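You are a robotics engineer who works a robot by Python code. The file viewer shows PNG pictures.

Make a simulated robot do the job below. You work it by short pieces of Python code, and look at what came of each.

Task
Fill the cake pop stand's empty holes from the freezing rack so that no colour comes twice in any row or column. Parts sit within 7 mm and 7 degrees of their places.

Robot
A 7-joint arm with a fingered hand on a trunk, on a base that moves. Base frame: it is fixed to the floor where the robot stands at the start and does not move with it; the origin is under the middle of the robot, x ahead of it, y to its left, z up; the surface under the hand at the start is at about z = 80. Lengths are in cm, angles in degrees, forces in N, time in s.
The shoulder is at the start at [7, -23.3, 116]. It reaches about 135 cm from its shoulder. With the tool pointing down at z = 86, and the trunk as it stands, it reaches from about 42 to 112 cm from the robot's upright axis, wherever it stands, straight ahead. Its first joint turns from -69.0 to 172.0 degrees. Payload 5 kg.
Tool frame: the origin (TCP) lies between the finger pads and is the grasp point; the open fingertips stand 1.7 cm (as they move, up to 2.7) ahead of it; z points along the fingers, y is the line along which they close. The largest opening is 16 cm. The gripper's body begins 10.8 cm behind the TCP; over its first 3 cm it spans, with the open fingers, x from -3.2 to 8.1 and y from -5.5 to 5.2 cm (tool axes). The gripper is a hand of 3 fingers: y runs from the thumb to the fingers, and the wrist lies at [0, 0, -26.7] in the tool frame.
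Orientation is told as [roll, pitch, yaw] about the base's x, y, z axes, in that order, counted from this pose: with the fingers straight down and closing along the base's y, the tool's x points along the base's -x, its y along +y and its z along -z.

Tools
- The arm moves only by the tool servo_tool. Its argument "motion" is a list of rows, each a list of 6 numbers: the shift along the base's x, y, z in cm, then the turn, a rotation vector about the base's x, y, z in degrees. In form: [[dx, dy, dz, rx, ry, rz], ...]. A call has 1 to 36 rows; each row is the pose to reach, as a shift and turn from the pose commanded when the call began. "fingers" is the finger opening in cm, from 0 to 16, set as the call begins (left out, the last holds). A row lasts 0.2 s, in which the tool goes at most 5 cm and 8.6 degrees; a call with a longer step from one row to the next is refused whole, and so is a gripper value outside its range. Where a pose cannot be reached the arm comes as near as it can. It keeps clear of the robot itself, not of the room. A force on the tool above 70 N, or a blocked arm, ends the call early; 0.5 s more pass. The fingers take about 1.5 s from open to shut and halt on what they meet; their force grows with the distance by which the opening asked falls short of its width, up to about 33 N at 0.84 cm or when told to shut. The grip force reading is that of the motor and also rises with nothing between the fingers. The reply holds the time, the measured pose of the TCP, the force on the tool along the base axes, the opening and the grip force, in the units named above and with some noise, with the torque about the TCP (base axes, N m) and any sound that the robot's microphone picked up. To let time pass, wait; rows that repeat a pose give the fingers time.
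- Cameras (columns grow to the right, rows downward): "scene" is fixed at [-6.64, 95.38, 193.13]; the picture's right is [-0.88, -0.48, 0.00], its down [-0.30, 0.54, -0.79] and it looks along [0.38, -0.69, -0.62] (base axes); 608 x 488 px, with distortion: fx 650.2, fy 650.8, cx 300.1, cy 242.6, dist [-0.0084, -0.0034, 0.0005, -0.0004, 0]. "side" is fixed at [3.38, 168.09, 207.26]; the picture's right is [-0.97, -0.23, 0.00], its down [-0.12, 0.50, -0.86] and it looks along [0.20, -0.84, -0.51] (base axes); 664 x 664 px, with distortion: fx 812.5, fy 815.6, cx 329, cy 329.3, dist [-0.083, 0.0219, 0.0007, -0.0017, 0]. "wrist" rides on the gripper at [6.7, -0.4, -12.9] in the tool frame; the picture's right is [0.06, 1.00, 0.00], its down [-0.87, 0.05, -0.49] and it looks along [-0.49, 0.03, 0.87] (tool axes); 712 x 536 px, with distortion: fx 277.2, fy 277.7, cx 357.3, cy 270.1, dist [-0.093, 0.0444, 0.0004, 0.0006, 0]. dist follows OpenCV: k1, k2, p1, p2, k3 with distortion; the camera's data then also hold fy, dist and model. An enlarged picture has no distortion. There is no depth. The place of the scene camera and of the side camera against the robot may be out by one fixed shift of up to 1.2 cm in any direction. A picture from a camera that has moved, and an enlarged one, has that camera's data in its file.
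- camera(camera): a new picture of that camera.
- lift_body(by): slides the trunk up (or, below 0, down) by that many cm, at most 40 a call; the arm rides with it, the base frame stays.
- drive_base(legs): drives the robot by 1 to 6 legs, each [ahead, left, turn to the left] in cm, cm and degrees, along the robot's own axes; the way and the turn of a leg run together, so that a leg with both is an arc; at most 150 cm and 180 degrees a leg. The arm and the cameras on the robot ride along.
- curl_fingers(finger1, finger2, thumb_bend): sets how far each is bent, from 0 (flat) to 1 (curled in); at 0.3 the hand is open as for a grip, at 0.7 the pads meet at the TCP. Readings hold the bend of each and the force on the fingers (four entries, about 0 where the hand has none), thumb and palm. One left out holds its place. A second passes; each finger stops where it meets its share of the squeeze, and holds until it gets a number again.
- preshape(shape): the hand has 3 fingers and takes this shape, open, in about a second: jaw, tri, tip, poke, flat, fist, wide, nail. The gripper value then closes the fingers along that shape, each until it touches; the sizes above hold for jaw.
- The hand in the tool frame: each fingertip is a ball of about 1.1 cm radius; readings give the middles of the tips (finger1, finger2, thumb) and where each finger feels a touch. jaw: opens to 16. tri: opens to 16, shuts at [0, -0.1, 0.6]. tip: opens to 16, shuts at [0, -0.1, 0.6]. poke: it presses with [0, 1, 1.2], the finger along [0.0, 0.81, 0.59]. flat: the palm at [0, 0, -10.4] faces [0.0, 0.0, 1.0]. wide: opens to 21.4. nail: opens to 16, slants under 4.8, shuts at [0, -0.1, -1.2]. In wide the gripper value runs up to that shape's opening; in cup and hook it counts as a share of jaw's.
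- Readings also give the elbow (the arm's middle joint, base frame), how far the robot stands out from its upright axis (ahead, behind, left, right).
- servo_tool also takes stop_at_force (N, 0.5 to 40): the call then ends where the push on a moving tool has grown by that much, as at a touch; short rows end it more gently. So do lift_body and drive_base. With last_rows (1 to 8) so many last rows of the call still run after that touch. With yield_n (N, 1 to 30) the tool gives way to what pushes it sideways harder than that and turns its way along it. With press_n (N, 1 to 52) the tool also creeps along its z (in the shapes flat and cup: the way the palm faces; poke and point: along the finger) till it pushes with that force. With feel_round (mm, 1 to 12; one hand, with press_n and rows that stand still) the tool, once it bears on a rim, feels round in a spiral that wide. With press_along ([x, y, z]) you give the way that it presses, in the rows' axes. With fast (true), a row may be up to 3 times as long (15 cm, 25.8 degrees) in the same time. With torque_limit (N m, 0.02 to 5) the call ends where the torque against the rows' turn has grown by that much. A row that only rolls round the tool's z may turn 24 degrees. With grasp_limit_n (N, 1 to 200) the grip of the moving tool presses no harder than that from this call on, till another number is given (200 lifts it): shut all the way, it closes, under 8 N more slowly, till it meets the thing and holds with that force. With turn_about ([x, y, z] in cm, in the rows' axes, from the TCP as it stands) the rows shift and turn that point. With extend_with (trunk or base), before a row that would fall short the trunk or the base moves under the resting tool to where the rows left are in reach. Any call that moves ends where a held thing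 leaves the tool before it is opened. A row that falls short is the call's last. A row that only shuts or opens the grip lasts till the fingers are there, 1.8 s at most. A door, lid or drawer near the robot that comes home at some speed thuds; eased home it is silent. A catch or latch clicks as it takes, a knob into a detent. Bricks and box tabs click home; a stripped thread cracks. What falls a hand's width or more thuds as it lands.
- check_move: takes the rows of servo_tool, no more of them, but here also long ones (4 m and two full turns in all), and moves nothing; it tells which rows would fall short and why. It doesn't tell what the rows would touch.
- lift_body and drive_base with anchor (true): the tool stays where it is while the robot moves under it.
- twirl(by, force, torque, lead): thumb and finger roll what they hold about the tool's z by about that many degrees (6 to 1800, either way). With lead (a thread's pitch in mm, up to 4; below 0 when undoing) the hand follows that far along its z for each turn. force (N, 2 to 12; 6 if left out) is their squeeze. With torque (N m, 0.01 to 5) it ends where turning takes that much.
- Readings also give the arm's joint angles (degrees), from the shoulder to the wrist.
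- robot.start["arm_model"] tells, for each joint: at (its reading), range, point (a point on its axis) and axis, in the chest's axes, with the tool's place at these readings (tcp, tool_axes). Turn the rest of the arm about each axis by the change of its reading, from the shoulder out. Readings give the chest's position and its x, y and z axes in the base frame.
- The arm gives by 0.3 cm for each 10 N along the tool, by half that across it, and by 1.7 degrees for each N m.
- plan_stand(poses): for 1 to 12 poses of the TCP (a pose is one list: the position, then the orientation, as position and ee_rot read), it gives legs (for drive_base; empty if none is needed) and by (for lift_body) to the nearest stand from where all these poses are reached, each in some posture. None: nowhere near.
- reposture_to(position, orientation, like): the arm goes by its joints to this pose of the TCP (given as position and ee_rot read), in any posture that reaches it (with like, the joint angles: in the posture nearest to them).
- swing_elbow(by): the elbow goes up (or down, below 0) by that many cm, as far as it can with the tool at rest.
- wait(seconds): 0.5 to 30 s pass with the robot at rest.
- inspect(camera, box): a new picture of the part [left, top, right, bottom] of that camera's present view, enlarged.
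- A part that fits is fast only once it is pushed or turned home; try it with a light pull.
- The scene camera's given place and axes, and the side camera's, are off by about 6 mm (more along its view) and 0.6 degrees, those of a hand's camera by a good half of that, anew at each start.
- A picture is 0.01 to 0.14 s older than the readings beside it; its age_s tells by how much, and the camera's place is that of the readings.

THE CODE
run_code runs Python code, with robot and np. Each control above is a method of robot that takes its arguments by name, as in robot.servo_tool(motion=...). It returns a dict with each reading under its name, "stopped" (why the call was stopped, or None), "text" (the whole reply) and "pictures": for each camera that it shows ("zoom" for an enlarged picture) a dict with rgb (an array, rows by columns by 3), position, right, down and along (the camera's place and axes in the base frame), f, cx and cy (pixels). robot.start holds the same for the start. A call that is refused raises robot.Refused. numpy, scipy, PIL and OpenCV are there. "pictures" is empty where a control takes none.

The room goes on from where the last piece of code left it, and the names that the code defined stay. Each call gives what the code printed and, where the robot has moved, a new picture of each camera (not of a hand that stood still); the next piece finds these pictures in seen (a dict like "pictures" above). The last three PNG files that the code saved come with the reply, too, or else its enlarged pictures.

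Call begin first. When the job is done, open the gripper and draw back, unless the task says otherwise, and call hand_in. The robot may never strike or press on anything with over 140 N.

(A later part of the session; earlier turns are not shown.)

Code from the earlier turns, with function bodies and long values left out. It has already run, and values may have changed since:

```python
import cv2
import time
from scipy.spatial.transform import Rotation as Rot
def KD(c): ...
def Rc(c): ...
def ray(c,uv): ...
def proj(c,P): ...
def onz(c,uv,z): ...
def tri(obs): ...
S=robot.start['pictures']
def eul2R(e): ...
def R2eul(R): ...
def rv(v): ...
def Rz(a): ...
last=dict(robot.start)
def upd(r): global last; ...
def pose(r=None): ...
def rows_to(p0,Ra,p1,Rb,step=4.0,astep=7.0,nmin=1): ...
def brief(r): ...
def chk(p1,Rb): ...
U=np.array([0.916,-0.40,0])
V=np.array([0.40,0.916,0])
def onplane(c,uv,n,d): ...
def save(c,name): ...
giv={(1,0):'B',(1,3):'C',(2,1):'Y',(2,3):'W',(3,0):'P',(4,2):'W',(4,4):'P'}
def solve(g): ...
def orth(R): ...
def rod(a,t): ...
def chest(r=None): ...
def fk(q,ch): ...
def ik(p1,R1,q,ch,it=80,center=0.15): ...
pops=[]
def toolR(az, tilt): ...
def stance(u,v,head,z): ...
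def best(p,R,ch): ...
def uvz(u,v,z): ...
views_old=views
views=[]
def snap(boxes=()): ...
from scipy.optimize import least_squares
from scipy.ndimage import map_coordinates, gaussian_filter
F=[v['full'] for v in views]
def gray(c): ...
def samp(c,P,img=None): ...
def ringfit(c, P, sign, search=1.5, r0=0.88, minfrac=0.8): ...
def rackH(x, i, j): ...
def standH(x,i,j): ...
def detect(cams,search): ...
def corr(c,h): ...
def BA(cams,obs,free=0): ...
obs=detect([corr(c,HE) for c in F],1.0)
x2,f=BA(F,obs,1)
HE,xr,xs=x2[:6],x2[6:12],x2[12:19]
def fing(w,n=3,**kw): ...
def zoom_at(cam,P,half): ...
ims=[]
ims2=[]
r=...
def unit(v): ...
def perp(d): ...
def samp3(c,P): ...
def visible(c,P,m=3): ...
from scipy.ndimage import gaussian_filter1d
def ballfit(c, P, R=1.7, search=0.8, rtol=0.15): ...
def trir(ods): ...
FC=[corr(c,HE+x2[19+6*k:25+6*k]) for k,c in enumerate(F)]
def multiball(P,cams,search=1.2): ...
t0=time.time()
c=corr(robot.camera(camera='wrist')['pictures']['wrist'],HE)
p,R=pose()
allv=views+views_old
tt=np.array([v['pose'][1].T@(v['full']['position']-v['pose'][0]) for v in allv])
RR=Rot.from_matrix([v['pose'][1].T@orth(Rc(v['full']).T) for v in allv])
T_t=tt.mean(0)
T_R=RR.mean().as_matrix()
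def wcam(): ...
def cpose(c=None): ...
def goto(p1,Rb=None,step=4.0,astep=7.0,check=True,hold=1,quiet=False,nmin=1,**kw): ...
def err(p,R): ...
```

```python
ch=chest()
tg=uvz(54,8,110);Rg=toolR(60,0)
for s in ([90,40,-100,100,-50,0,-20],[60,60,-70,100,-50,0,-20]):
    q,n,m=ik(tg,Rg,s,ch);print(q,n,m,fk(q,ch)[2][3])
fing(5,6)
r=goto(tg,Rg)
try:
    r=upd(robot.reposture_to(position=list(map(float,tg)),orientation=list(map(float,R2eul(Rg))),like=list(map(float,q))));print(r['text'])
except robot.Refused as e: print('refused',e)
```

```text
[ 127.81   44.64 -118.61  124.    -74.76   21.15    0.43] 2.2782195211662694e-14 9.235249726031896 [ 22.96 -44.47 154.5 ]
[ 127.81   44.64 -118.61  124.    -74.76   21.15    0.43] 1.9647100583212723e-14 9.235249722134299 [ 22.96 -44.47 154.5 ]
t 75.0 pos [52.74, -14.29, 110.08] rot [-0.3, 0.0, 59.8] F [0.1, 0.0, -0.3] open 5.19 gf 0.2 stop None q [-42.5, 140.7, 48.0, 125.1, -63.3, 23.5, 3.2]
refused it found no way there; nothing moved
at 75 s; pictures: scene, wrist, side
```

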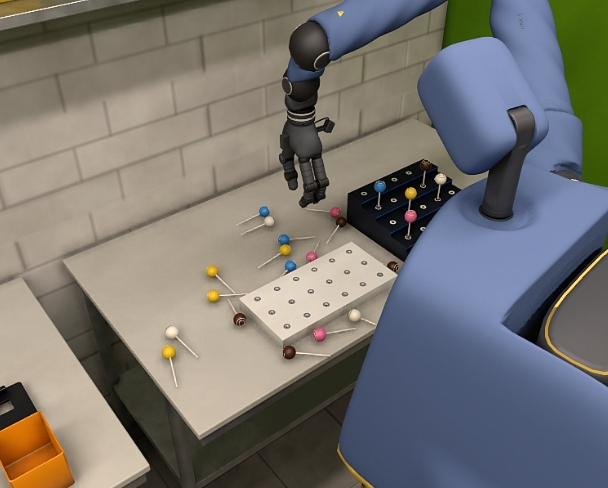

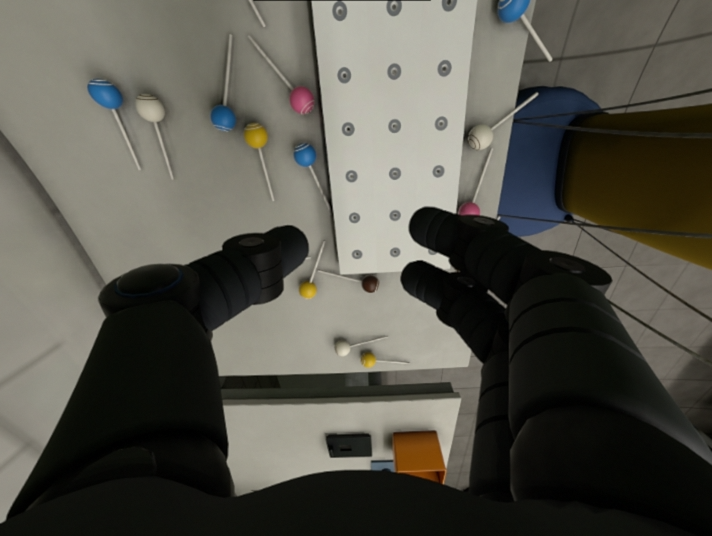

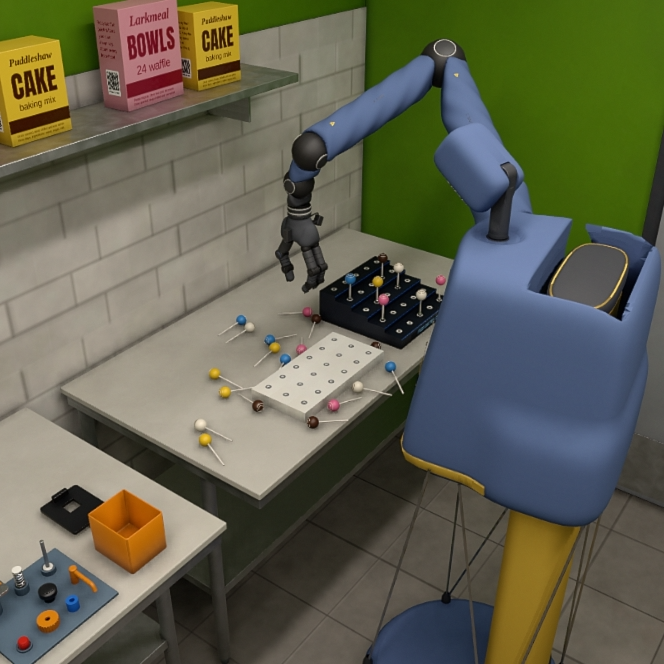

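```python
ch=chest();qc=np.array(last['joint angles'])
way=[qc,np.array([-10,112,20,110,-62,15,0.]),np.array([10,92,0,110,-62,10,0.]),np.array([60,75,-50,110,-62,10,0.]),np.array([95,45,-90,115,-65,10,0.])]
for a,b in zip(way[:-1],way[1:]):
    for t in (0.33,0.66,1):
        q=a+(b-a)*t;p,R,pts,_=fk(q,ch)
        print(q.round(),'tcp uvz',np.array([p@U,p@V,p[2]]).round(),'z',R[:,2],'elbow',np.array([pts[3]@U,pts[3]@V,pts[3][2]]).round(),'wr',np.array([pts[5]@U,pts[5]@V,pts[5][2]]).round())
```

```text
[-32. 131.  39. 120. -63.  21.   2.] tcp uvz [ 61.  -2. 117.] z [ 0.18 -0.01 -0.98] elbow [ 28. -37. 162.] wr [ 57.  -4. 143.]
[-21. 122.  30. 115. -62.  18.   1.] tcp uvz [ 66. -13. 121.] z [ 0.34 -0.01 -0.94] elbow [ 20. -44. 158.] wr [ 57. -17. 146.]
[-10. 112.  20. 110. -62.  15.   0.] tcp uvz [ 68. -24. 122.] z [ 0.48 -0.01 -0.88] elbow [ 14. -50. 151.] wr [ 57. -29. 146.]
[ -3. 105.  13. 110. -62.  13.   0.] tcp uvz [ 67. -27. 119.] z [ 0.51  0.03 -0.86] elbow [ 12. -53. 146.] wr [ 55. -33. 142.]
[  3.  99.   7. 110. -62.  12.   0.] tcp uvz [ 67. -28. 115.] z [ 0.55  0.08 -0.83] elbow [ 11. -54. 139.] wr [ 54. -36. 137.]
[ 10.  92.   0. 110. -62.  10.   0.] tcp uvz [ 67. -26. 111.] z [ 0.58  0.14 -0.8 ] elbow [ 11. -55. 133.] wr [ 55. -36. 132.]
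[ 26.  86. -16. 110. -62.  10.   0.] tcp uvz [ 68. -22. 107.] z [ 0.59  0.23 -0.77] elbow [ 13. -55. 128.] wr [ 56. -34. 128.]
[ 43.  81. -33. 110. -62.  10.   0.] tcp uvz [ 69. -15. 106.] z [ 0.58  0.33 -0.75] elbow [ 17. -53. 124.] wr [ 58. -29. 126.]
[ 60.  75. -50. 110. -62.  10.   0.] tcp uvz [ 70.  -7. 106.] z [ 0.55  0.4  -0.74] elbow [ 23. -51. 124.] wr [ 61. -22. 125.]
[ 72.  65. -63. 112. -63.  10.   0.] tcp uvz [ 68.   7. 104.] z [ 0.43  0.5  -0.75] elbow [ 32. -45. 123.] wr [ 63.  -9. 125.]
[ 83.  55. -76. 113. -64.  10.   0.] tcp uvz [ 64.  19. 104.] z [ 0.29  0.51 -0.81] elbow [ 40. -38. 127.] wr [ 63.   3. 125.]
[ 95.  45. -90. 115. -65.  10.   0.] tcp uvz [ 60.  26. 103.] z [ 0.17  0.42 -0.89] elbow [ 46. -30. 134.] wr [ 60.  14. 127.]
at 75 s; pictures: none, as the robot has not moved
```

```python
def repost(q):
    p,R,_,_=fk(q,chest())
    r=upd(robot.reposture_to(position=list(map(float,p)),orientation=list(map(float,R2eul(R))),like=list(map(float,q))));brief(r);print('   elbow',r['elbow'])
    assert not r['stopped'],r['text']
    return r
way=[np.array([-10,112,20,115,-62,15,0.]),np.array([10,92,0,115,-62,10,0.]),np.array([65,72,-50,115,-62,10,0.]),np.array([102,45,-90,115,-65,10,0.])]
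for q in way:
    repost(q)
```

```text
t 78.1 pos [51.6, -45.17, 120.3] rot [-10.8, -24.1, 27.4] F [0.4, -0.1, -0.7] open 5.19 gf 0.2 stop None q [-9.5, 113.3, 19.5, 115.8, -61.3, 15.1, 1.1]
   elbow [-7.33, -50.75, 152.35]
t 80.4 pos [50.13, -46.45, 109.87] rot [2.4, -36.1, 13.6] F [0.6, 0.7, 0.4] open 5.19 gf 0.0 stop None q [13.2, 93.4, -3.7, 116.1, -60.6, 10.1, 1.0]
   elbow [-12.71, -54.77, 134.03]
t 85.0 pos [63.26, -26.77, 111.64] rot [10.5, -45.9, 24.8] F [0.7, -0.1, -0.5] open 5.19 gf 0.0 stop None q [63.6, 71.8, -48.1, 115.8, -62.6, 9.4, 0.5]
   elbow [4.15, -55.44, 123.68]
t 88.4 pos [68.03, -0.59, 111.37] rot [-2.8, -28.7, 60.6] F [0.4, -0.2, 0.0] open 5.19 gf 0.0 stop None q [100.6, 44.9, -87.2, 115.4, -67.0, 9.4, 0.4]
   elbow [29.81, -46.01, 138.02]
at 88 s; pictures: scene, wrist, side
```

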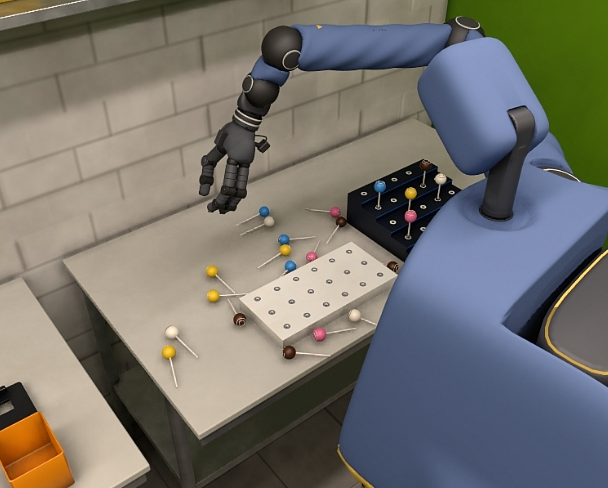

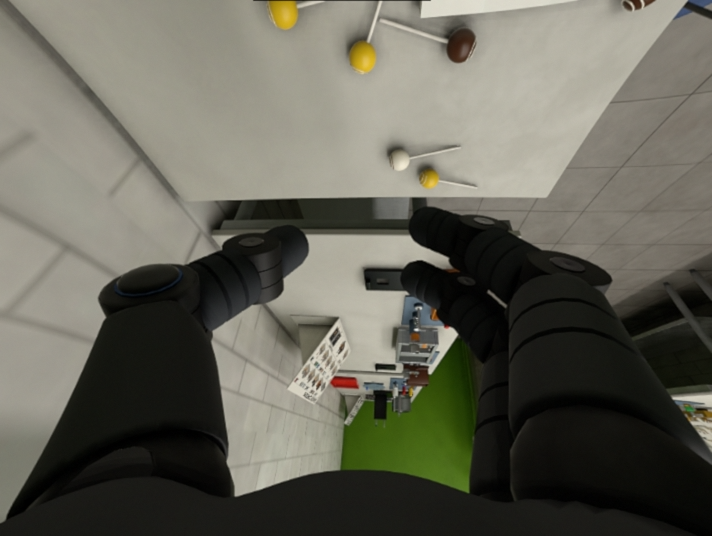

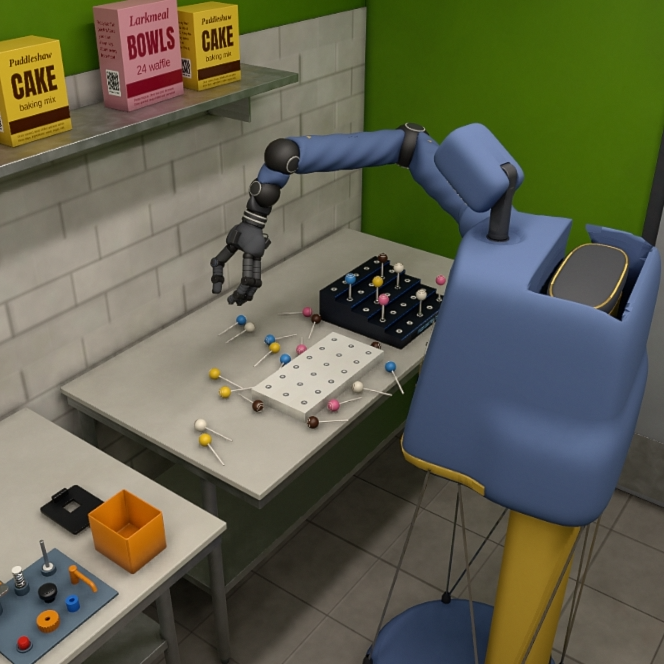

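```python
tg=uvz(72,36,92);r=goto(tg,toolR(60,0),hold=2,fingers=3.2);print(err(tg,toolR(60,0)),r['pictures'].keys(),r['elbow'])
tg=uvz(72,36,83.0);r=goto(tg,toolR(60,0),step=2,hold=2);print(err(tg,toolR(60,0)))
r=goto(uvz(72,36,80.8),toolR(60,0),step=0.1,hold=0,stop_at_force=2);print(r['text']);print(cpose()[0])
r=upd(robot.wait(seconds=0.5));print(r['ft_force'],r['fingertips'],cpose()[0])
save(zoom_at('scene',cpose()[0]+[0,0,3],8),'a.png')
r=goto(uvz(72,36,90),toolR(60,0),step=2,hold=2)
```

```text
t 90.4 pos [80.5, 4.24, 92.0] rot [0.0, 0.0, 60.1] F [-0.3, 0.5, 1.0] open 3.15 gf 0.1 stop None q [102.9, 12.9, -113.8, 83.4, -70.7, 14.4, -4.9]
(array([ 0.14,  0.19, -0.04]), array([-0.1 ,  0.07,  0.23])) dict_keys([]) [49.1, -22.45, 140.79]
t 92.0 pos [80.17, 4.0, 83.05] rot [0.1, 0.1, 59.7] F [-0.1, 0.2, -0.2] open 3.15 gf 0.0 stop None q [97.1, 12.3, -116.0, 81.5, -66.8, 10.1, -5.0]
(array([-0.12, -0.09,  0.02]), array([-0.05,  0.15, -0.24]))
t 95.1 pos [80.21, 4.1, 81.82] rot [0.1, 0.1, 59.7] F [0.2, 0.1, 0.1] open 3.18 gf 0.0 stop stopped in row 13: the force on the tool changed by as much as was asked; the commanded pose now lies on the row's line, as far along as the tool got q [96.3, 12.1, -116.2, 81.0, -66.4, 9.6, -5.3]
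t: 95.1
position: [80.21, 4.1, 81.82]
ee_rot: [0.1, 0.1, 59.7]
ft_force: [0.2, 0.1, 0.1]
wrist_torque: [-0.01, -0.03, -0.02]
opening: 3.18
finger_force: 0.0
shape: jaw
bend: [0.62, 0.62, 0.62]
finger forces: [0.1, 0.0, 0.0, 0.1, 0.9, 0.0]
fingertips: [[1.52, 2.67, 0.62], [-1.46, 2.57, 0.6], [-0.02, -2.83, 0.47]]
touch: [-, -, [-0.14, -3.1, 1.9]]
joint angles: [96.3, 12.1, -116.2, 81.0, -66.4, 9.6, -5.3]
elbow: [50.5, -22.17, 134.5]
joints allow a turn about the tool's z of: [180.0, -180.0]
trunk travel left (down, up): [-69.1, 24.9]
robot x, y, heading: [-1.61, 24.62, -15.0]
stands out: [92.4, 28.0, 28.0, 41.6]
chest position: [-0.99, 24.27, 129.97]
chest axes: [[0.9654, -0.2606, -0.0054], [0.2606, 0.9654, 0.0022], [0.0047, -0.0035, 1.0]]
stopped in row 13: the force on the tool changed by as much as was asked; the commanded pose now lies on the row's line, as far along as the tool got
[80.28  4.1  82.  ]
[0.0, -0.1, 1.8] [[1.52, 2.67, 0.62], [-1.46, 2.57, 0.6], [-0.02, -2.83, 0.47]] [80.28  4.1  82.  ]
t 97.2 pos [80.4, 4.14, 89.91] rot [0.0, 0.0, 60.2] F [-0.5, 0.3, -1.1] open 3.18 gf 0.1 stop None q [101.0, 13.2, -113.3, 83.3, -70.5, 12.7, -5.2]
at 97 s; pictures: scene, wrist, side, a.png
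```

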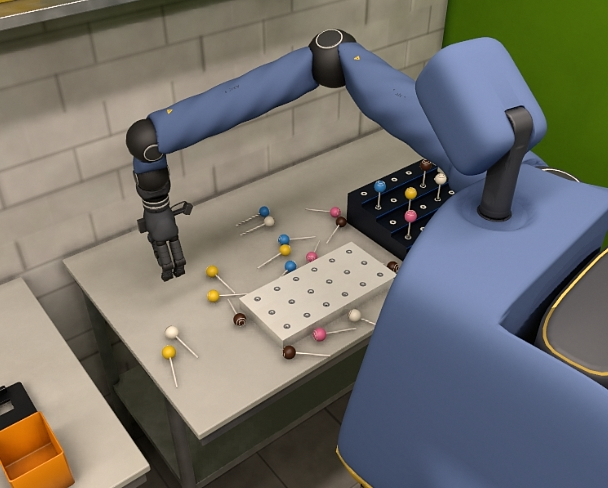

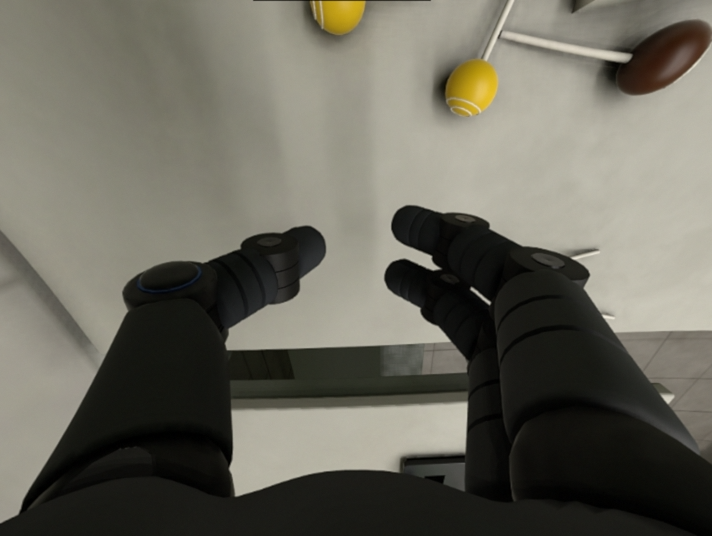

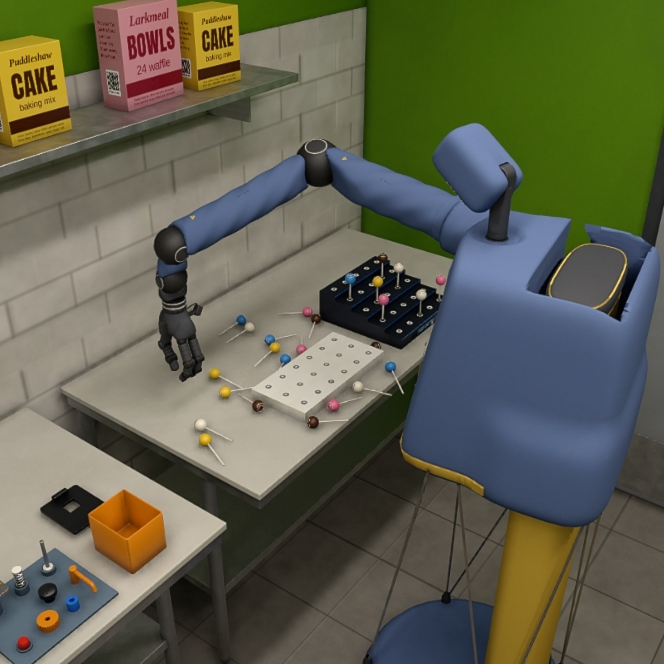

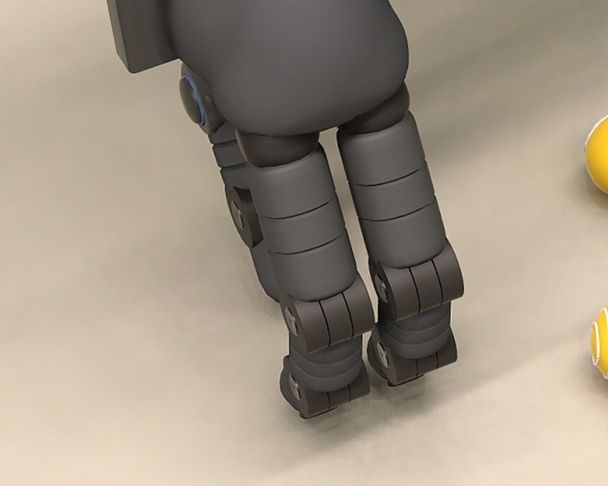

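```python
ZT=80.0
def BA2(cams,obs,zr):
    def res(x):
        cs=[corr(c,x[:6]+x[19+6*k:25+6*k]) for k,c in enumerate(cams)];o=[]
        for k in range(len(cams)):
            ob=[b for b in obs if b[0]==k]
            if not ob: continue
            P=np.array([rackH(x[6:12],b[2],b[3]) if b[1]=='r' else standH(x[12:19],b[2],b[3]) for b in ob])
            o.append((proj(cs[k],P)-np.array([b[4] for b in ob])).ravel()/0.05)
        o.append((x[19:].reshape(-1,6)/np.array([.05,.05,.05,.06,.06,.06])).ravel())
        o.append([(x[8]-zr)/0.03,(x[10]-6)/0.002,(x[11]-6)/0.002,(x[16]-6)/0.002,(x[17]-6)/0.002])
        return np.concatenate(o)
    s=least_squares(res,np.r_[HE,xr,xs,np.zeros(6*len(cams))],loss='soft_l1',f_scale=2.0);return s.x,s.fun
x2,f=BA2(F,obs,83.2);print(x2[:6],x2[6:12],x2[12:19]);print(x2[19:].reshape(-1,6).std(0))
HE,xr,xs=x2[:6],x2[6:12],x2[12:19]
FC=[corr(c,HE+x2[19+6*k:25+6*k]) for k,c in enumerate(F)]
RB=1.55;LS=9.6
def sdir(az,el): a,e=np.radians([az,el]);return np.array([np.cos(a)*np.cos(e),np.sin(a)*np.cos(e),np.sin(e)])
def ridge(c,P,s,ts,w=0.36):
    n=unit(np.cross(s,P+s*5-c['position']));pts=P+ts[:,None]*s
    I=samp(c,pts[:,None]+np.array([-w,-0.08,0,0.08,w])[None,:,None]*n)
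    m=I[:,1:4].mean(1);return np.nan_to_num(np.minimum(m-I[:,0],m-I[:,4]))
def stickaz(cams,P,az0,rng=12,el=-8.1,st=0.5):
    azs=np.arange(az0-rng,az0+rng+.01,st);ts=np.arange(2,9.2,0.2)
    sc=np.array([sum(np.clip(ridge(c,P,sdir(a,el),ts),-5,30).mean() for c in cams) for a in azs])
    w=np.clip(sc-(sc.max()-0.3*(sc.max()-np.median(sc))),0,None);w[abs(azs-azs[sc.argmax()])>3]=0
    return (w@azs)/w.sum(),sc.max()
for i,P in enumerate(pops):
    d=P['t']-P['c'];az=np.degrees(np.arctan2(d[1],d[0]))
    c0=P['m'][0].copy() if P['m'] else P['c']+[-0.3,0.45,0];c0[2]=ZT+RB
    P['c']=c0;cams=[c for c in FC if visible(c,c0+sdir(az,-8)*5)]
    a,s=stickaz(cams,c0,az,rng=25 if i in(7,17) else 12);P['az']=a;P['s']=sdir(a,-8.1);P['t']=c0+LS*P['s'];P['state']='table'
    print(i,P['col'],c0,'az %.1f (was %.0f) score %.0f'%(a,az,s),len(cams))
def draw(c,scale=2):
    im=cv2.resize(c['rgb'],None,fx=scale,fy=scale,interpolation=cv2.INTER_CUBIC)
    for i,P in enumerate(pops):
        if P['state']!='table' or not visible(c,P['c']): continue
        a=(proj(c,P['c'])+.5)*scale;b=(proj(c,P['t'])+.5)*scale
        cv2.circle(im,tuple(a.astype(int)),2,(255,0,0),-1);cv2.circle(im,tuple(b.astype(int)),3,(255,0,0),1);cv2.putText(im,str(i),tuple((a+[10,-10]).astype(int)),0,0.6,(0,120,0),2)
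    return im
save(draw(FC[0],3)[150:1200,500:2000],'a.png');save(draw(FC[3]),'b.png')
```

```text
[ 0.06  0.37  0.55  0.27 -0.1   0.02] [ 47.11 -30.36  83.2  -23.07   6.     6.  ] [ 51.35 -48.47  89.99 -23.08   6.     6.     1.6 ]
[0.03 0.05 0.07 0.05 0.05 0.06]
0 B [ 77.99 -37.47  81.55] az 59.3 (was 60) score 96 7
1 W [ 74.19 -33.73  81.55] az 57.6 (was 58) score 137 7
2 P [ 59.16 -47.1   81.55] az 5.2 (was 6) score 111 8
3 C [ 55.95 -43.73  81.55] az 91.1 (was 91) score 180 8
4 B [ 66.09 -28.31  81.55] az -131.1 (was -133) score 165 7
5 Y [ 63.49 -24.45  81.55] az 67.8 (was 67) score 196 8
6 P [ 55.61 -25.12  81.55] az -74.8 (was -76) score 146 8
7 B [ 58.77 -19.15  81.55] az 82.1 (was 80) score 99 8
8 Y [75.96 -7.44 81.55] az 161.5 (was 162) score 164 7
9 Y [70.09  0.12 81.55] az -137.9 (was -138) score 165 7
10 C [59.71  4.11 81.55] az -37.1 (was -39) score 41 7
11 W [71.45 15.47 81.55] az 164.4 (was 164) score 82 7
12 Y [68.23 20.82 81.55] az 137.3 (was 137) score 38 7
13 C [44.09  7.5  81.55] az -150.8 (was -150) score 113 7
14 P [40.53 -0.64 81.55] az -130.1 (was -131) score 112 7
15 W [ 36.06 -10.41  81.55] az -169.2 (was -175) score 111 7
16 B [ 29.11 -22.39  81.55] az 120.2 (was 120) score 64 6
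17 C [ 34.95 -31.85  81.55] az -10.0 (was -5) score 105 7
at 97 s; pictures: a.png, b.png
```

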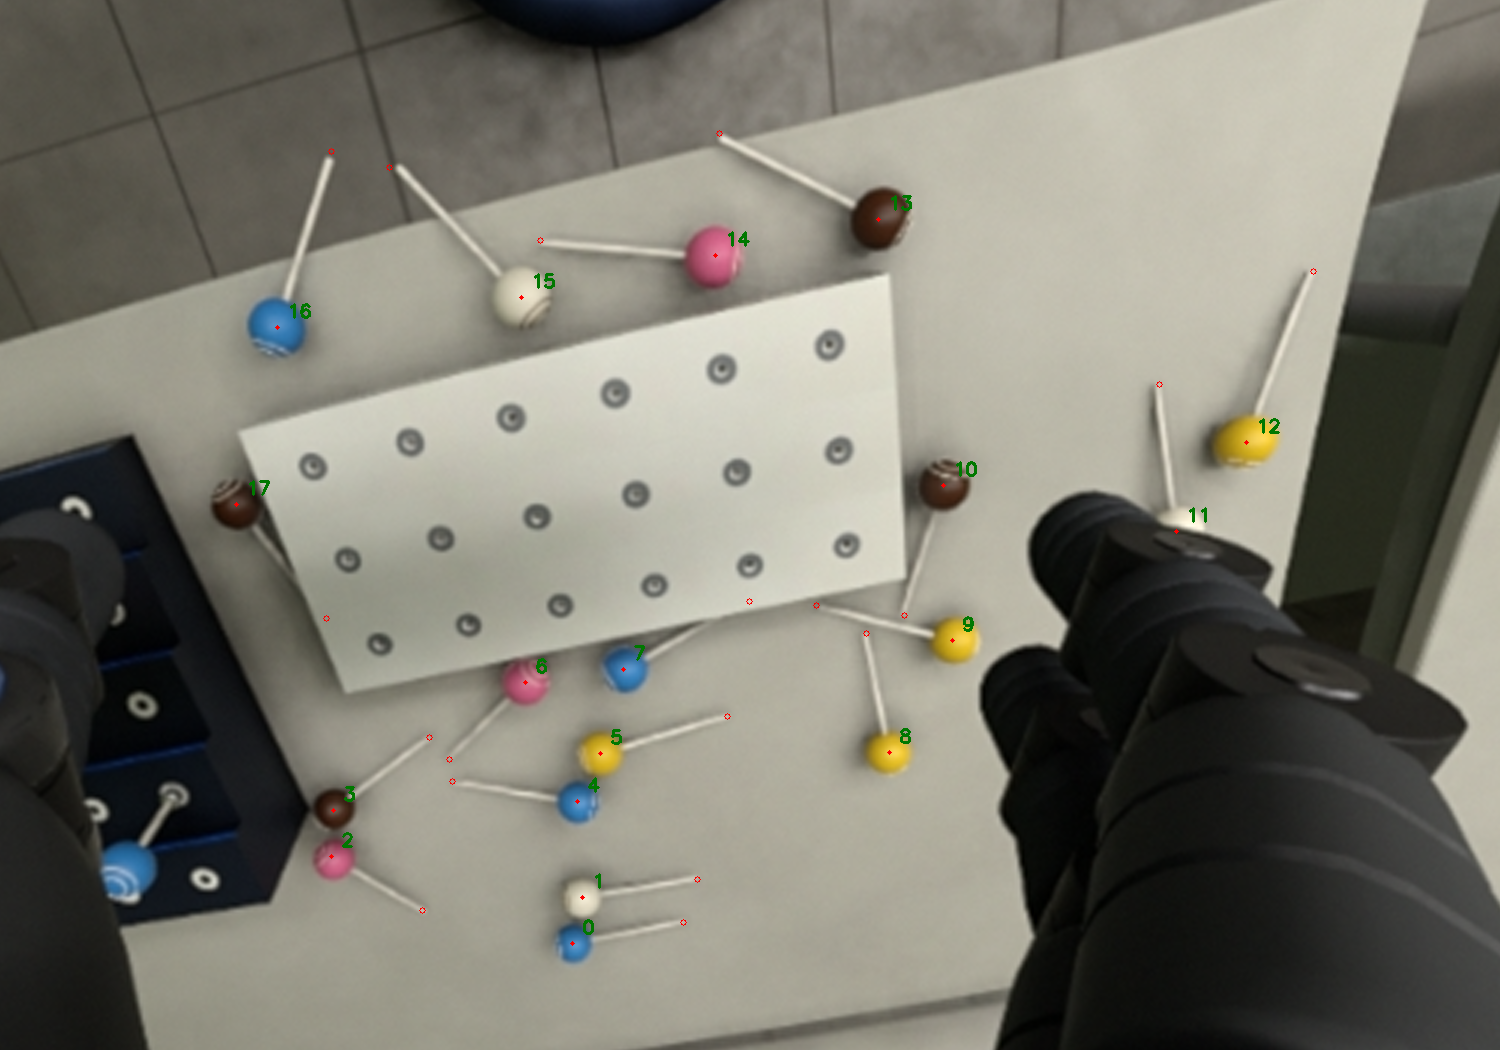

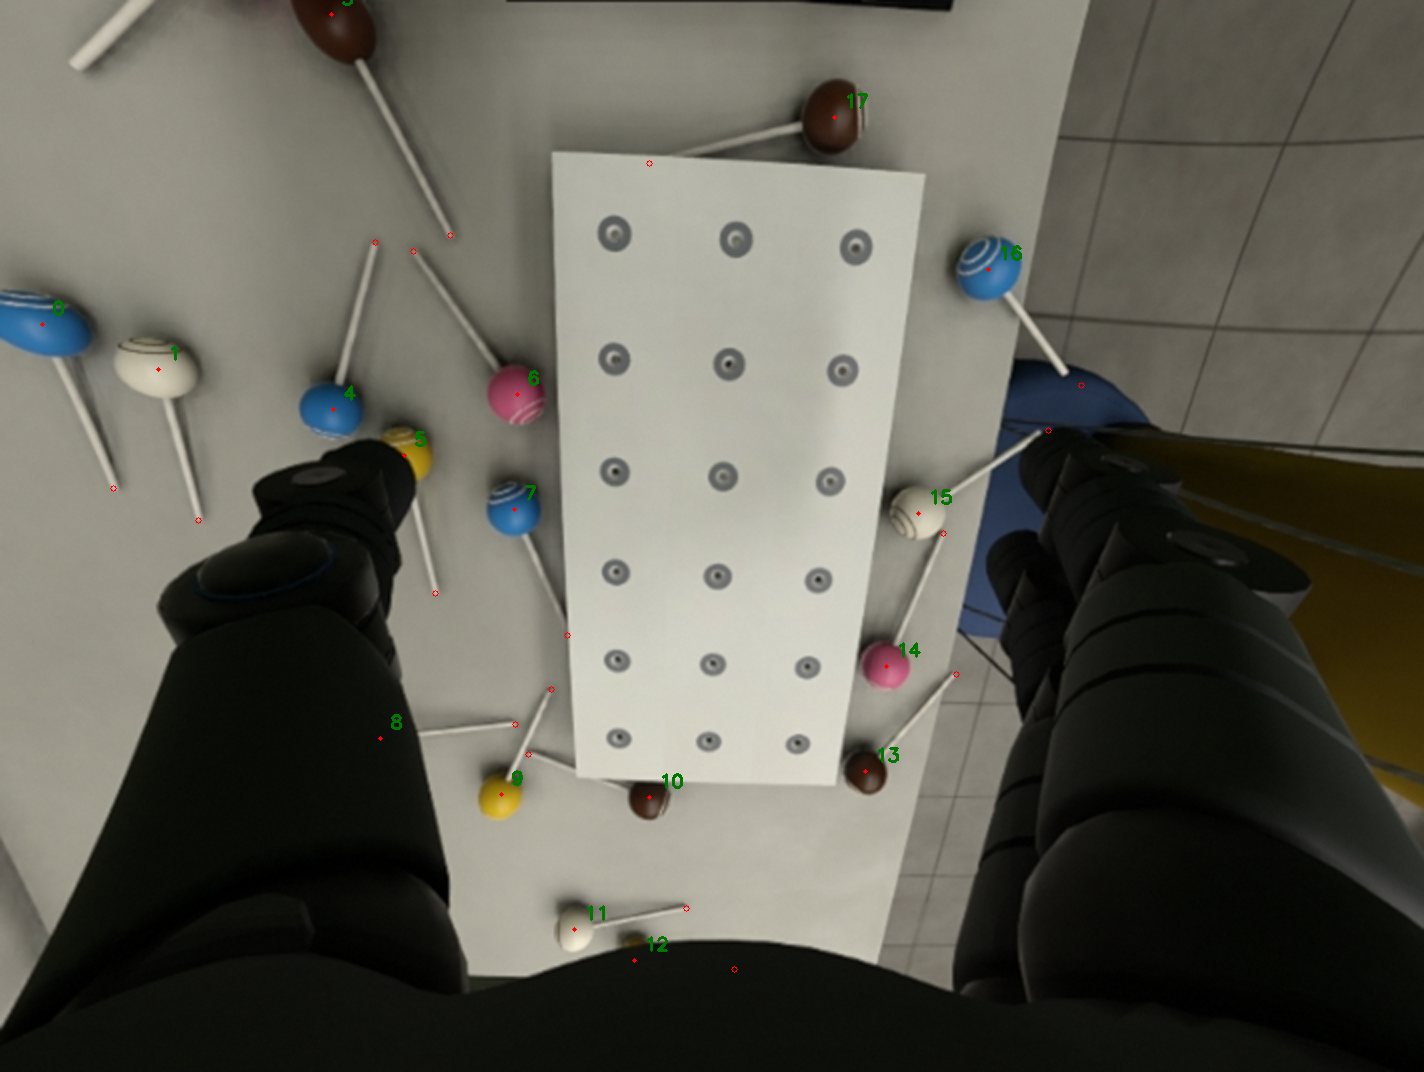

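```python
TA=xr[3];U=Rz(TA)@[1,0,0];V=Rz(TA)@[0,1,0]
def uv_(P): return np.array([P@U,P@V,P[2]])
for px in [(553,152),(924,173),(836,785),(577,777)]:
    print('rack',uv_(onz(FC[3],np.array(px)/2,83.2)),end=' ')
print();print('holes',uv_(rackH(xr,0,0)),uv_(rackH(xr,2,5)),uv_(standH(xs,0,0)),uv_(standH(xs,4,4)))
for px,z in [((544,130),90),((359,327),90)]: print('stand',uv_(onz(FC[8],px,z)))
print(uv_(onz(FC[6],(341*1.5,(800-714)*1.5),83.6)),uv_(onz(FC[6],(179*1.5,(793-714)*1.5),83.6)))
def capsule(a,b,ra,rb=None,st=0.6):
    rb=ra if rb is None else rb;n=max(2,int(np.linalg.norm(np.subtract(b,a))/st)+1);t=np.linspace(0,1,n)[:,None]
    return np.c_[np.array(a)*(1-t)+np.array(b)*t,ra*(1-t)+rb*t]
def hand(w):
    yt=w/2+1.1;o=[]
    for x,sg,z in [(1.5,1,0.62),(-1.5,1,0.62),(0,-1,0.5)]:
        y=yt+(-0.06 if sg>0 else 0.1);T=[x,sg*y,z];Dj=[x,sg*(4.25+0.75*(y-2.8)),-1.5];M=[x,sg*(5.9+0.5*(y-2.8)),-5.3];B=[x,sg*4,-10.5]
        o+=[capsule(T,Dj,1.1,1.15),capsule(Dj,M,1.2,1.3),capsule(M,B,1.5),capsule([x-.4,sg*(y+0.3),1.75],[x+.4,sg*(y+0.3),1.75],0.2),capsule([x,sg*(y+0.3),1.7],[x,sg*(y+1.0),0.6],0.25),
            capsule(np.add(Dj,[-.4,0,0]),np.add(Dj,[.4,0,0]),1.25),capsule(np.add(M,[-.4,0,0]),np.add(M,[.4,0,0]),1.55)]
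    o+=[capsule([0,-2.5,-13.5],[0,2.5,-13.5],3.8,st=1.5),capsule([0,0,-14],[0,0,-26.7],4,5,st=2),capsule([3,0,-14],[8,-.4,-14],1.8,2.2,st=1.5)]
    return np.vstack(o)
def segd(P,a,b):
    d=b-a;t=np.clip((P-a)@d/(d@d),0,1);return np.linalg.norm(P-a-t[:,None]*d,axis=1)
def boxd(Q,lo,hi):
    d=np.maximum(np.array(lo)-Q,Q-np.array(hi));return np.linalg.norm(np.maximum(d,0),axis=1)+np.minimum(d.max(1),0)
placed={k:giv[k] for k in giv}
def clearance(sp,skip=(),table=True,detail=False,norack=False,nostand=False):
    P=sp[:,:3];r=sp[:,3];Q=np.c_[P@U,P@V,P[:,2]];o={}
    if table: o['table']=boxd(Q,[31.3,-83,70],[106,54.5,ZT])-r
    a=uv_(rackH(xr,0,0));b=uv_(standH(xs,0,0))
    if not norack: o['rack']=boxd(Q,[a[0]-15.05,a[1]-3.55,ZT],[a[0]+3.05,a[1]+33.55,83.2])-r
    if not nostand:
        for i in range(5): o['step%d'%i]=boxd(Q,[b[0]-6*i-3.1,b[1]-27.6,ZT],[b[0]-6*i+3.1,b[1]+3.6,b[2]-1.6*i])-r
    o['wall']=103-Q[:,0]-r;o['shelf']=boxd(Q,[79,-60,141],[110,100,190])-r;o['green']=Q[:,1]+88-r
    for k in placed:
        if k in skip: continue
        h=standH(xs,*k);o[k]=np.minimum(np.linalg.norm(P-h-[0,0,7.0],axis=1)-1.62,segd(P,h,h+[0,0,7])-0.3)-r
    for i,p in enumerate(pops):
        if p['state'] not in('table','rack'): continue
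        o['stick%d'%i]=segd(P,p['c'],p['c']+LS*p['s'])-0.2-r
        if i not in skip: o['pop%d'%i]=np.linalg.norm(P-p['c'],axis=1)-1.6-r
    k=min(o,key=lambda k:o[k].min());return (round(float(o[k].min()),2),k)
def handat(p,R,w):
    h=hand(w);return np.c_[h[:,:3]@R.T+p,h[:,3]]
def armat(q,ch=None):
    p,R,pts,_=fk(q,ch or chest());return np.vstack([capsule(pts[1],pts[3],7,6.5,3),capsule(pts[3],pts[4],6.5,5.5,3),capsule(pts[4],pts[5],5.5,5,2)])
BT=np.array([0,0.2,0.55])
def graspclear(i,phi,w,R=None):
    P=pops[i];R=toolR(P['az']+phi,0) if R is None else R;p=P['c']-R@BT
    return min(clearance(handat(p+[0,0,dz],R,w),skip=[i],table=False) for dz in(0,1,2.5))
phis=list(range(-180,180,15));print('  ',' '.join('%4d'%a for a in phis))
for i in range(18):
    print('%2d'%i,' '.join('%4.1f'%graspclear(i,a,3.7)[0] for a in phis))
```

```text
rack [ 58.14 -12.9   83.2 ] rack [ 40.27 -12.96  83.2 ] rack [40.11 24.06 83.2 ] rack [58.15 24.06 83.2 ] 
holes [55.24 -9.47 83.2 ] [43.24 20.53 83.2 ] [ 66.24 -24.46  89.99] [ 42.24 -48.46  83.6 ]
stand [ 69.18 -21.04  90.  ]
stand [ 69.24 -51.82  90.  ]
[ 39.22 -21.01  83.6 ] [ 39.4  -51.77  83.6 ]
   -180 -165 -150 -135 -120 -105  -90  -75  -60  -45  -30  -15    0   15   30   45   60   75   90  105  120  135  150  165
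 0 -0.7  0.1  0.3 -0.4 -0.9 -0.5  0.2 -0.5 -0.9 -0.8 -0.8 -0.3 -0.7 -0.8 -0.3  0.4  0.4 -0.3 -0.8 -0.3  0.4  0.3 -0.6 -1.0
 1 -0.6 -0.8 -0.4 -0.4 -0.9 -0.5  0.2 -0.5 -0.9 -0.4 -0.5 -1.0 -0.7  0.0  0.9  1.0  0.4 -0.3 -0.8 -0.3 -0.2 -0.7 -0.8 -0.3
 2  0.2 -0.7 -1.4 -1.4 -1.0 -2.6 -3.4 -2.8 -1.6 -0.4  0.3 -0.5 -1.1 -1.4 -1.0 -1.2 -2.6 -3.2 -2.6 -3.4 -2.6 -1.5 -0.1  1.1
 3 -1.8 -2.5 -3.7 -4.1 -3.3 -1.7 -1.0 -1.1 -1.2 -1.5 -1.0 -1.6 -2.6 -3.8 -4.1 -4.0 -4.1 -3.2 -2.0 -1.4 -1.1 -0.7 -1.3 -1.3
 4 -1.2 -1.4 -0.8 -0.4 -0.9 -0.5  0.2 -0.5 -0.9 -0.4 -1.1 -1.5 -1.1 -0.3  0.6  1.0  0.4 -0.3 -0.8 -0.3 -0.8 -1.4 -1.2 -0.5
 5 -1.3 -0.7  0.1 -0.4 -0.9 -0.5  0.2 -0.5 -0.9 -1.3 -1.5 -0.9 -0.1  0.8  1.5  1.0  0.4 -0.3 -0.8 -1.0 -1.4 -1.1 -0.8 -1.3
 6 -1.8 -1.6 -1.2 -0.7 -0.9 -0.6 -1.1 -1.6 -1.7 -2.0 -1.9 -1.7 -1.5 -1.0 -0.5  0.1 -0.8 -1.3 -1.7 -1.8 -1.8 -1.8 -1.8 -1.8
 7 -1.6 -1.2 -0.9 -0.5 -0.9 -0.5 -0.7 -1.0 -1.3 -1.5 -1.5 -1.3 -1.5 -1.5 -1.3 -1.0 -0.7 -0.3 -0.8 -0.5 -0.9 -1.2 -1.6 -1.7
 8  1.4  0.9  0.3 -0.4 -0.9 -0.5  0.2 -0.5 -0.9 -0.4  0.3  0.9  1.4  1.7  1.5  1.0  0.4 -0.3 -0.8 -0.3  0.4  1.0  1.5  1.7
 9  1.0  0.5 -0.1 -0.4 -0.9 -0.5 -0.0 -0.5 -0.9 -0.4  0.3  0.9  1.4  1.7  1.0  0.3 -0.3 -0.3 -0.8 -0.3  0.4  1.0  1.3  1.7
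10 -1.7 -1.4 -1.7 -1.7 -1.5 -1.2 -0.8 -0.5 -0.9 -0.7 -1.1 -1.5 -1.7 -1.7 -1.7 -1.4 -1.0 -0.6 -0.8 -0.3 -0.8 -1.3 -1.5 -1.7
11  0.5 -0.1 -0.1 -0.4 -0.9 -0.5  0.2 -0.5 -0.9 -0.4  0.3  0.9  1.4  0.8 -0.0 -0.2 -0.1 -0.3 -0.8 -0.3  0.4  1.0  1.5  1.3
12  0.3  0.0 -0.1 -0.4 -0.9 -0.5 -0.1 -0.5 -0.9 -0.4  0.3  0.1  0.0  0.1  0.3 -0.1  0.0 -0.3 -0.8 -0.3  0.4  1.0  1.4  0.8
13 -1.7 -1.9 -1.6 -0.8 -0.9 -0.5  0.2 -0.5 -0.9 -0.8 -1.3 -1.8 -1.8 -1.3 -1.7 -1.8 -1.4 -0.6 -0.8 -0.3  0.4  0.4 -0.7 -1.2
14 -1.9 -2.1 -2.0 -1.7 -1.4 -0.8 -0.3 -0.5 -0.9 -1.4 -1.8 -1.9 -1.8 -1.8 -1.8 -1.9 -1.8 -1.6 -1.0 -0.5  0.0 -0.8 -1.2 -1.7
15 -0.8 -1.2 -1.7 -1.7 -1.8 -1.7 -1.5 -1.0 -0.9 -0.4 -0.4 -0.8 -1.3 -1.7 -1.8 -1.8 -1.7 -1.8 -1.8 -1.6 -1.2 -0.8 -0.4 -0.3
16 -0.5  0.1  0.3 -0.4 -0.9 -0.5 -0.5 -0.8 -0.9 -0.8 -0.8 -0.4  0.3  1.3  1.5  0.9  0.1 -0.5 -0.8 -0.8 -0.7 -0.8 -0.8 -0.8
17 -2.0 -1.7 -1.4 -0.8 -0.9 -0.5 -0.9 -1.5 -1.8 -1.9 -1.9 -1.8 -1.8 -1.9 -1.8 -1.6 -1.1 -0.6 -0.8 -0.8 -1.2 -1.7 -2.0 -2.1
at 97 s; pictures: none, as the robot has not moved
```

```python
SEEDS=[np.array([90,35,-100,100,-60,10,a]) for a in (-110,0,110)]+[np.array([50,45,-50,110,-40,-50,a]) for a in (-120,120)]+[np.array([70,40,-70,100,0,60,a]) for a in (-120,120)]
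def goalq(p,R,seeds=None,ch=None):
    ch=ch or chest();out=[]
    for s in seeds or SEEDS:
        q,n,m=ik(p,R,s,ch,it=60)
        if n<0.1 and q[1]<88 and q[0]>-10: out.append((m,q))
    if not out: return -1,None
    return max(out,key=lambda x:x[0])
held=None   # dict(i,b,s): ball centre and stick direction in the tool frame
def heldat(p,R):
    if held is None: return np.zeros((0,4))
    b=p+R@held['b'];return np.vstack([np.r_[b,1.6][None],capsule(b,b+R@held['s']*LS,0.2)])
def run_path(path,hold=1,**kw):
    # path: list of (p,R); run in chunks of small rows
    p0,Ra=cpose();pts=[];a=(p0,Ra)
    for b in path:
        for row in rows_to(a[0],a[1],b[0],b[1],3.5,7.0): pts.append((a[0]+row[:3],rv(row[3:])@a[1]))
        a=b
    ref=(p0,Ra)
    while pts:
        rows=[]
        for p,R in pts[:34]:
            w=Rot.from_matrix(R@ref[1].T).as_rotvec(degrees=True)
            if np.linalg.norm(w)>150: break
            rows.append(list(map(float,np.r_[p-ref[0],w])))
        t=robot.check_move(motion=rows)['text']
        if not t.startswith('every row'): raise RuntimeError(t)
        r=upd(robot.servo_tool(motion=rows+[rows[-1]]*hold,**kw))
        if r['stopped']: raise RuntimeError(r['text'])
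        ref=pts[len(rows)-1];pts=pts[len(rows):]
    return r
def plan_transit(p1,R1,zs=None,qg=None,w=None):
    ch=chest();p0,Ra=cpose();q0=np.array(last['joint angles']);w=w or last['opening']
    if qg is None: m,qg=goalq(p1,R1)
    assert qg is not None,'no IK'
    zs=zs or max(p0[2],p1[2]);a=np.r_[p0[:2],max(zs,p0[2])];b=np.r_[p1[:2],max(zs,p1[2])]
    Rs=fk(q0,ch)[1];Re=fk(qg,ch)[1];e0=Rot.from_matrix(Ra@Rs.T).as_rotvec(degrees=True);e1=Rot.from_matrix(R1@Re.T).as_rotvec(degrees=True)
    ts=np.linspace(0,1,61);Rl=[rv(e0*(1-t)+e1*t)@fk(q0+(qg-q0)*t,ch)[1] for t in ts]
    if Rot.from_matrix(R1@Ra.T).magnitude()<np.radians(120) and abs(qg[6]-q0[6])<150:
        wv=Rot.from_matrix(R1@Ra.T).as_rotvec(degrees=True);Rl=[rv(wv*t)@Ra for t in ts]
    cost=np.r_[0,np.cumsum([max(np.degrees(Rot.from_matrix(y@x.T).magnitude())/5.8,np.linalg.norm(b-a)/60/2.9) for x,y in zip(Rl[:-1],Rl[1:])])]
    n=max(1,int(np.ceil(cost[-1])));idx=[int(np.argmin(abs(cost-cost[-1]*k/n))) for k in range(1,n+1)];idx[-1]=60
    path=[]
    if a[2]>p0[2]+0.01: path+=[(p0+(a-p0)*t,Ra) for t in np.linspace(0,1,int((a[2]-p0[2])/3)+2)[1:]]
    path+=[(a+(b-a)*ts[k],Rl[k]) for k in idx]
    if b[2]>p1[2]+0.01: path+=[(b+(p1-b)*t,R1) for t in np.linspace(0,1,int((b[2]-p1[2])/3)+2)[1:]]
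    q=q0;cl=[];ca=[];mm=[]
    for p,R in path:
        q,n,m=ik(p,R,q,ch,it=14);mm.append(m if n<0.3 else -n)
        cl.append(clearance(np.vstack([handat(p,R,w),heldat(p,R)])));ca.append(clearance(armat(q,ch)))
    return path,min(cl,key=lambda x:x[0]),min(ca,key=lambda x:x[0]),round(min(mm),1),qg
def transit(p1,R1,zs=None,qg=None,minc=1.0,**kw):
    path,cl,ca,mm,qg=plan_transit(p1,R1,zs,qg,max(kw.get('fingers',0),last['opening']))
    print('transit',len(path),'hand',cl,'arm',ca,'margin',mm,'qg',qg.round())
    assert cl[0]>minc and ca[0]>2.5,'too close'
    r=run_path(path,**kw);brief(r);return r
def settle(t=0.5): return upd(robot.wait(seconds=t))
def wz(P,half,c0=None):
    # wrist zoom round a 3D point (or several), corrected for the mount
    c0=c0 or corr(wcam(),HE);P=np.atleast_2d(P);uv=proj(c0,P);h=half*c0['f']/((P-c0['position'])@c0['along']).min()
    lo=uv.min(0)-h;hi=uv.max(0)+h;ce=(lo+hi)/2;sz=np.maximum((hi-lo)/2,[30,22]);sz=np.array([712,536])*max(sz/[712,536])
    ce=np.clip(ce,sz,np.array([712,536])-sz)
    box=[int(max(0,ce[0]-sz[0])),int(max(0,ce[1]-sz[1])),int(min(712,ce[0]+sz[0])),int(min(536,ce[1]+sz[1]))]
    return corr(robot.inspect(camera='wrist',box=box)['pictures']['zoom'],HE)
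def mark(c,pts=(),circ=(),col=(255,0,0)):
    im=c['rgb'].copy()
    for P in pts: cv2.drawMarker(im,tuple(np.round(proj(c,P)).astype(int)),col,cv2.MARKER_CROSS,9,1)
    for P,R in circ:
        d=unit(P-c['position']);a,b=perp(d);D=np.linalg.norm(P-c['position']);rr=R/np.sqrt(1-(R/D)**2)
        for t in np.linspace(0,6.283,40): cv2.circle(im,tuple(np.round(proj(c,P+rr*(a*np.cos(t)+b*np.sin(t)))).astype(int)),1,(0,255,0),-1)
    return im
i=8;P=pops[i];R=toolR(P['az'],0)
transit(P['c']-R@BT+[0,0,5],R,zs=92,fingers=4.4)
for k in range(4):
    print(err(P['c']-R@BT+[0,0,5],R));settle()
z=wz([P['c'],P['t']],2.3);f=ballfit(z,P['c'],RB,0.6);print(f)
Q=z['position']+f[0]*(ZT+RB-z['position'][2])/f[0][2];print(Q-P['c'],np.linalg.norm(Q-z['position'])*np.sin(f[1]),stickaz([z],Q,P['az']))
save(mark(z,[Q,Q+P['s']*LS],[(Q,RB)]),'a.png')
```

```text
transit 21 hand (3.28, 'pop8') arm (9.91, 'shelf') margin 14.7 qg [ 101.   24. -116.   90.  -68.   10. -111.]
t 102.7 pos [75.87, -7.16, 87.12] rot [-0.2, -0.3, 161.7] F [1.2, -0.6, 1.0] open 4.35 gf 0.0 stop None q [106.2, 21.2, -125.5, 91.3, -60.0, 14.4, -107.6]
(array([-0.21,  0.09, -0.12]), array([0.36, 0.05, 0.19]))
(array([-0.19,  0.07, -0.09]), array([0.36, 0.04, 0.18]))
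(array([-0.19,  0.07, -0.1 ]), array([0.36, 0.04, 0.18]))
(array([-0.2 ,  0.07, -0.1 ]), array([0.36, 0.04, 0.18]))
(array([-0.31,  0.07, -0.95]), np.float64(0.0840808869736379), np.float64(0.9777777777777777), np.float64(0.027938180844902884))
[-0.18 -0.13  0.  ] 1.5987176595117072 (np.float64(161.50949143971235), np.float64(30.0))
at 105 s; pictures: scene, wrist, side, a.png
```

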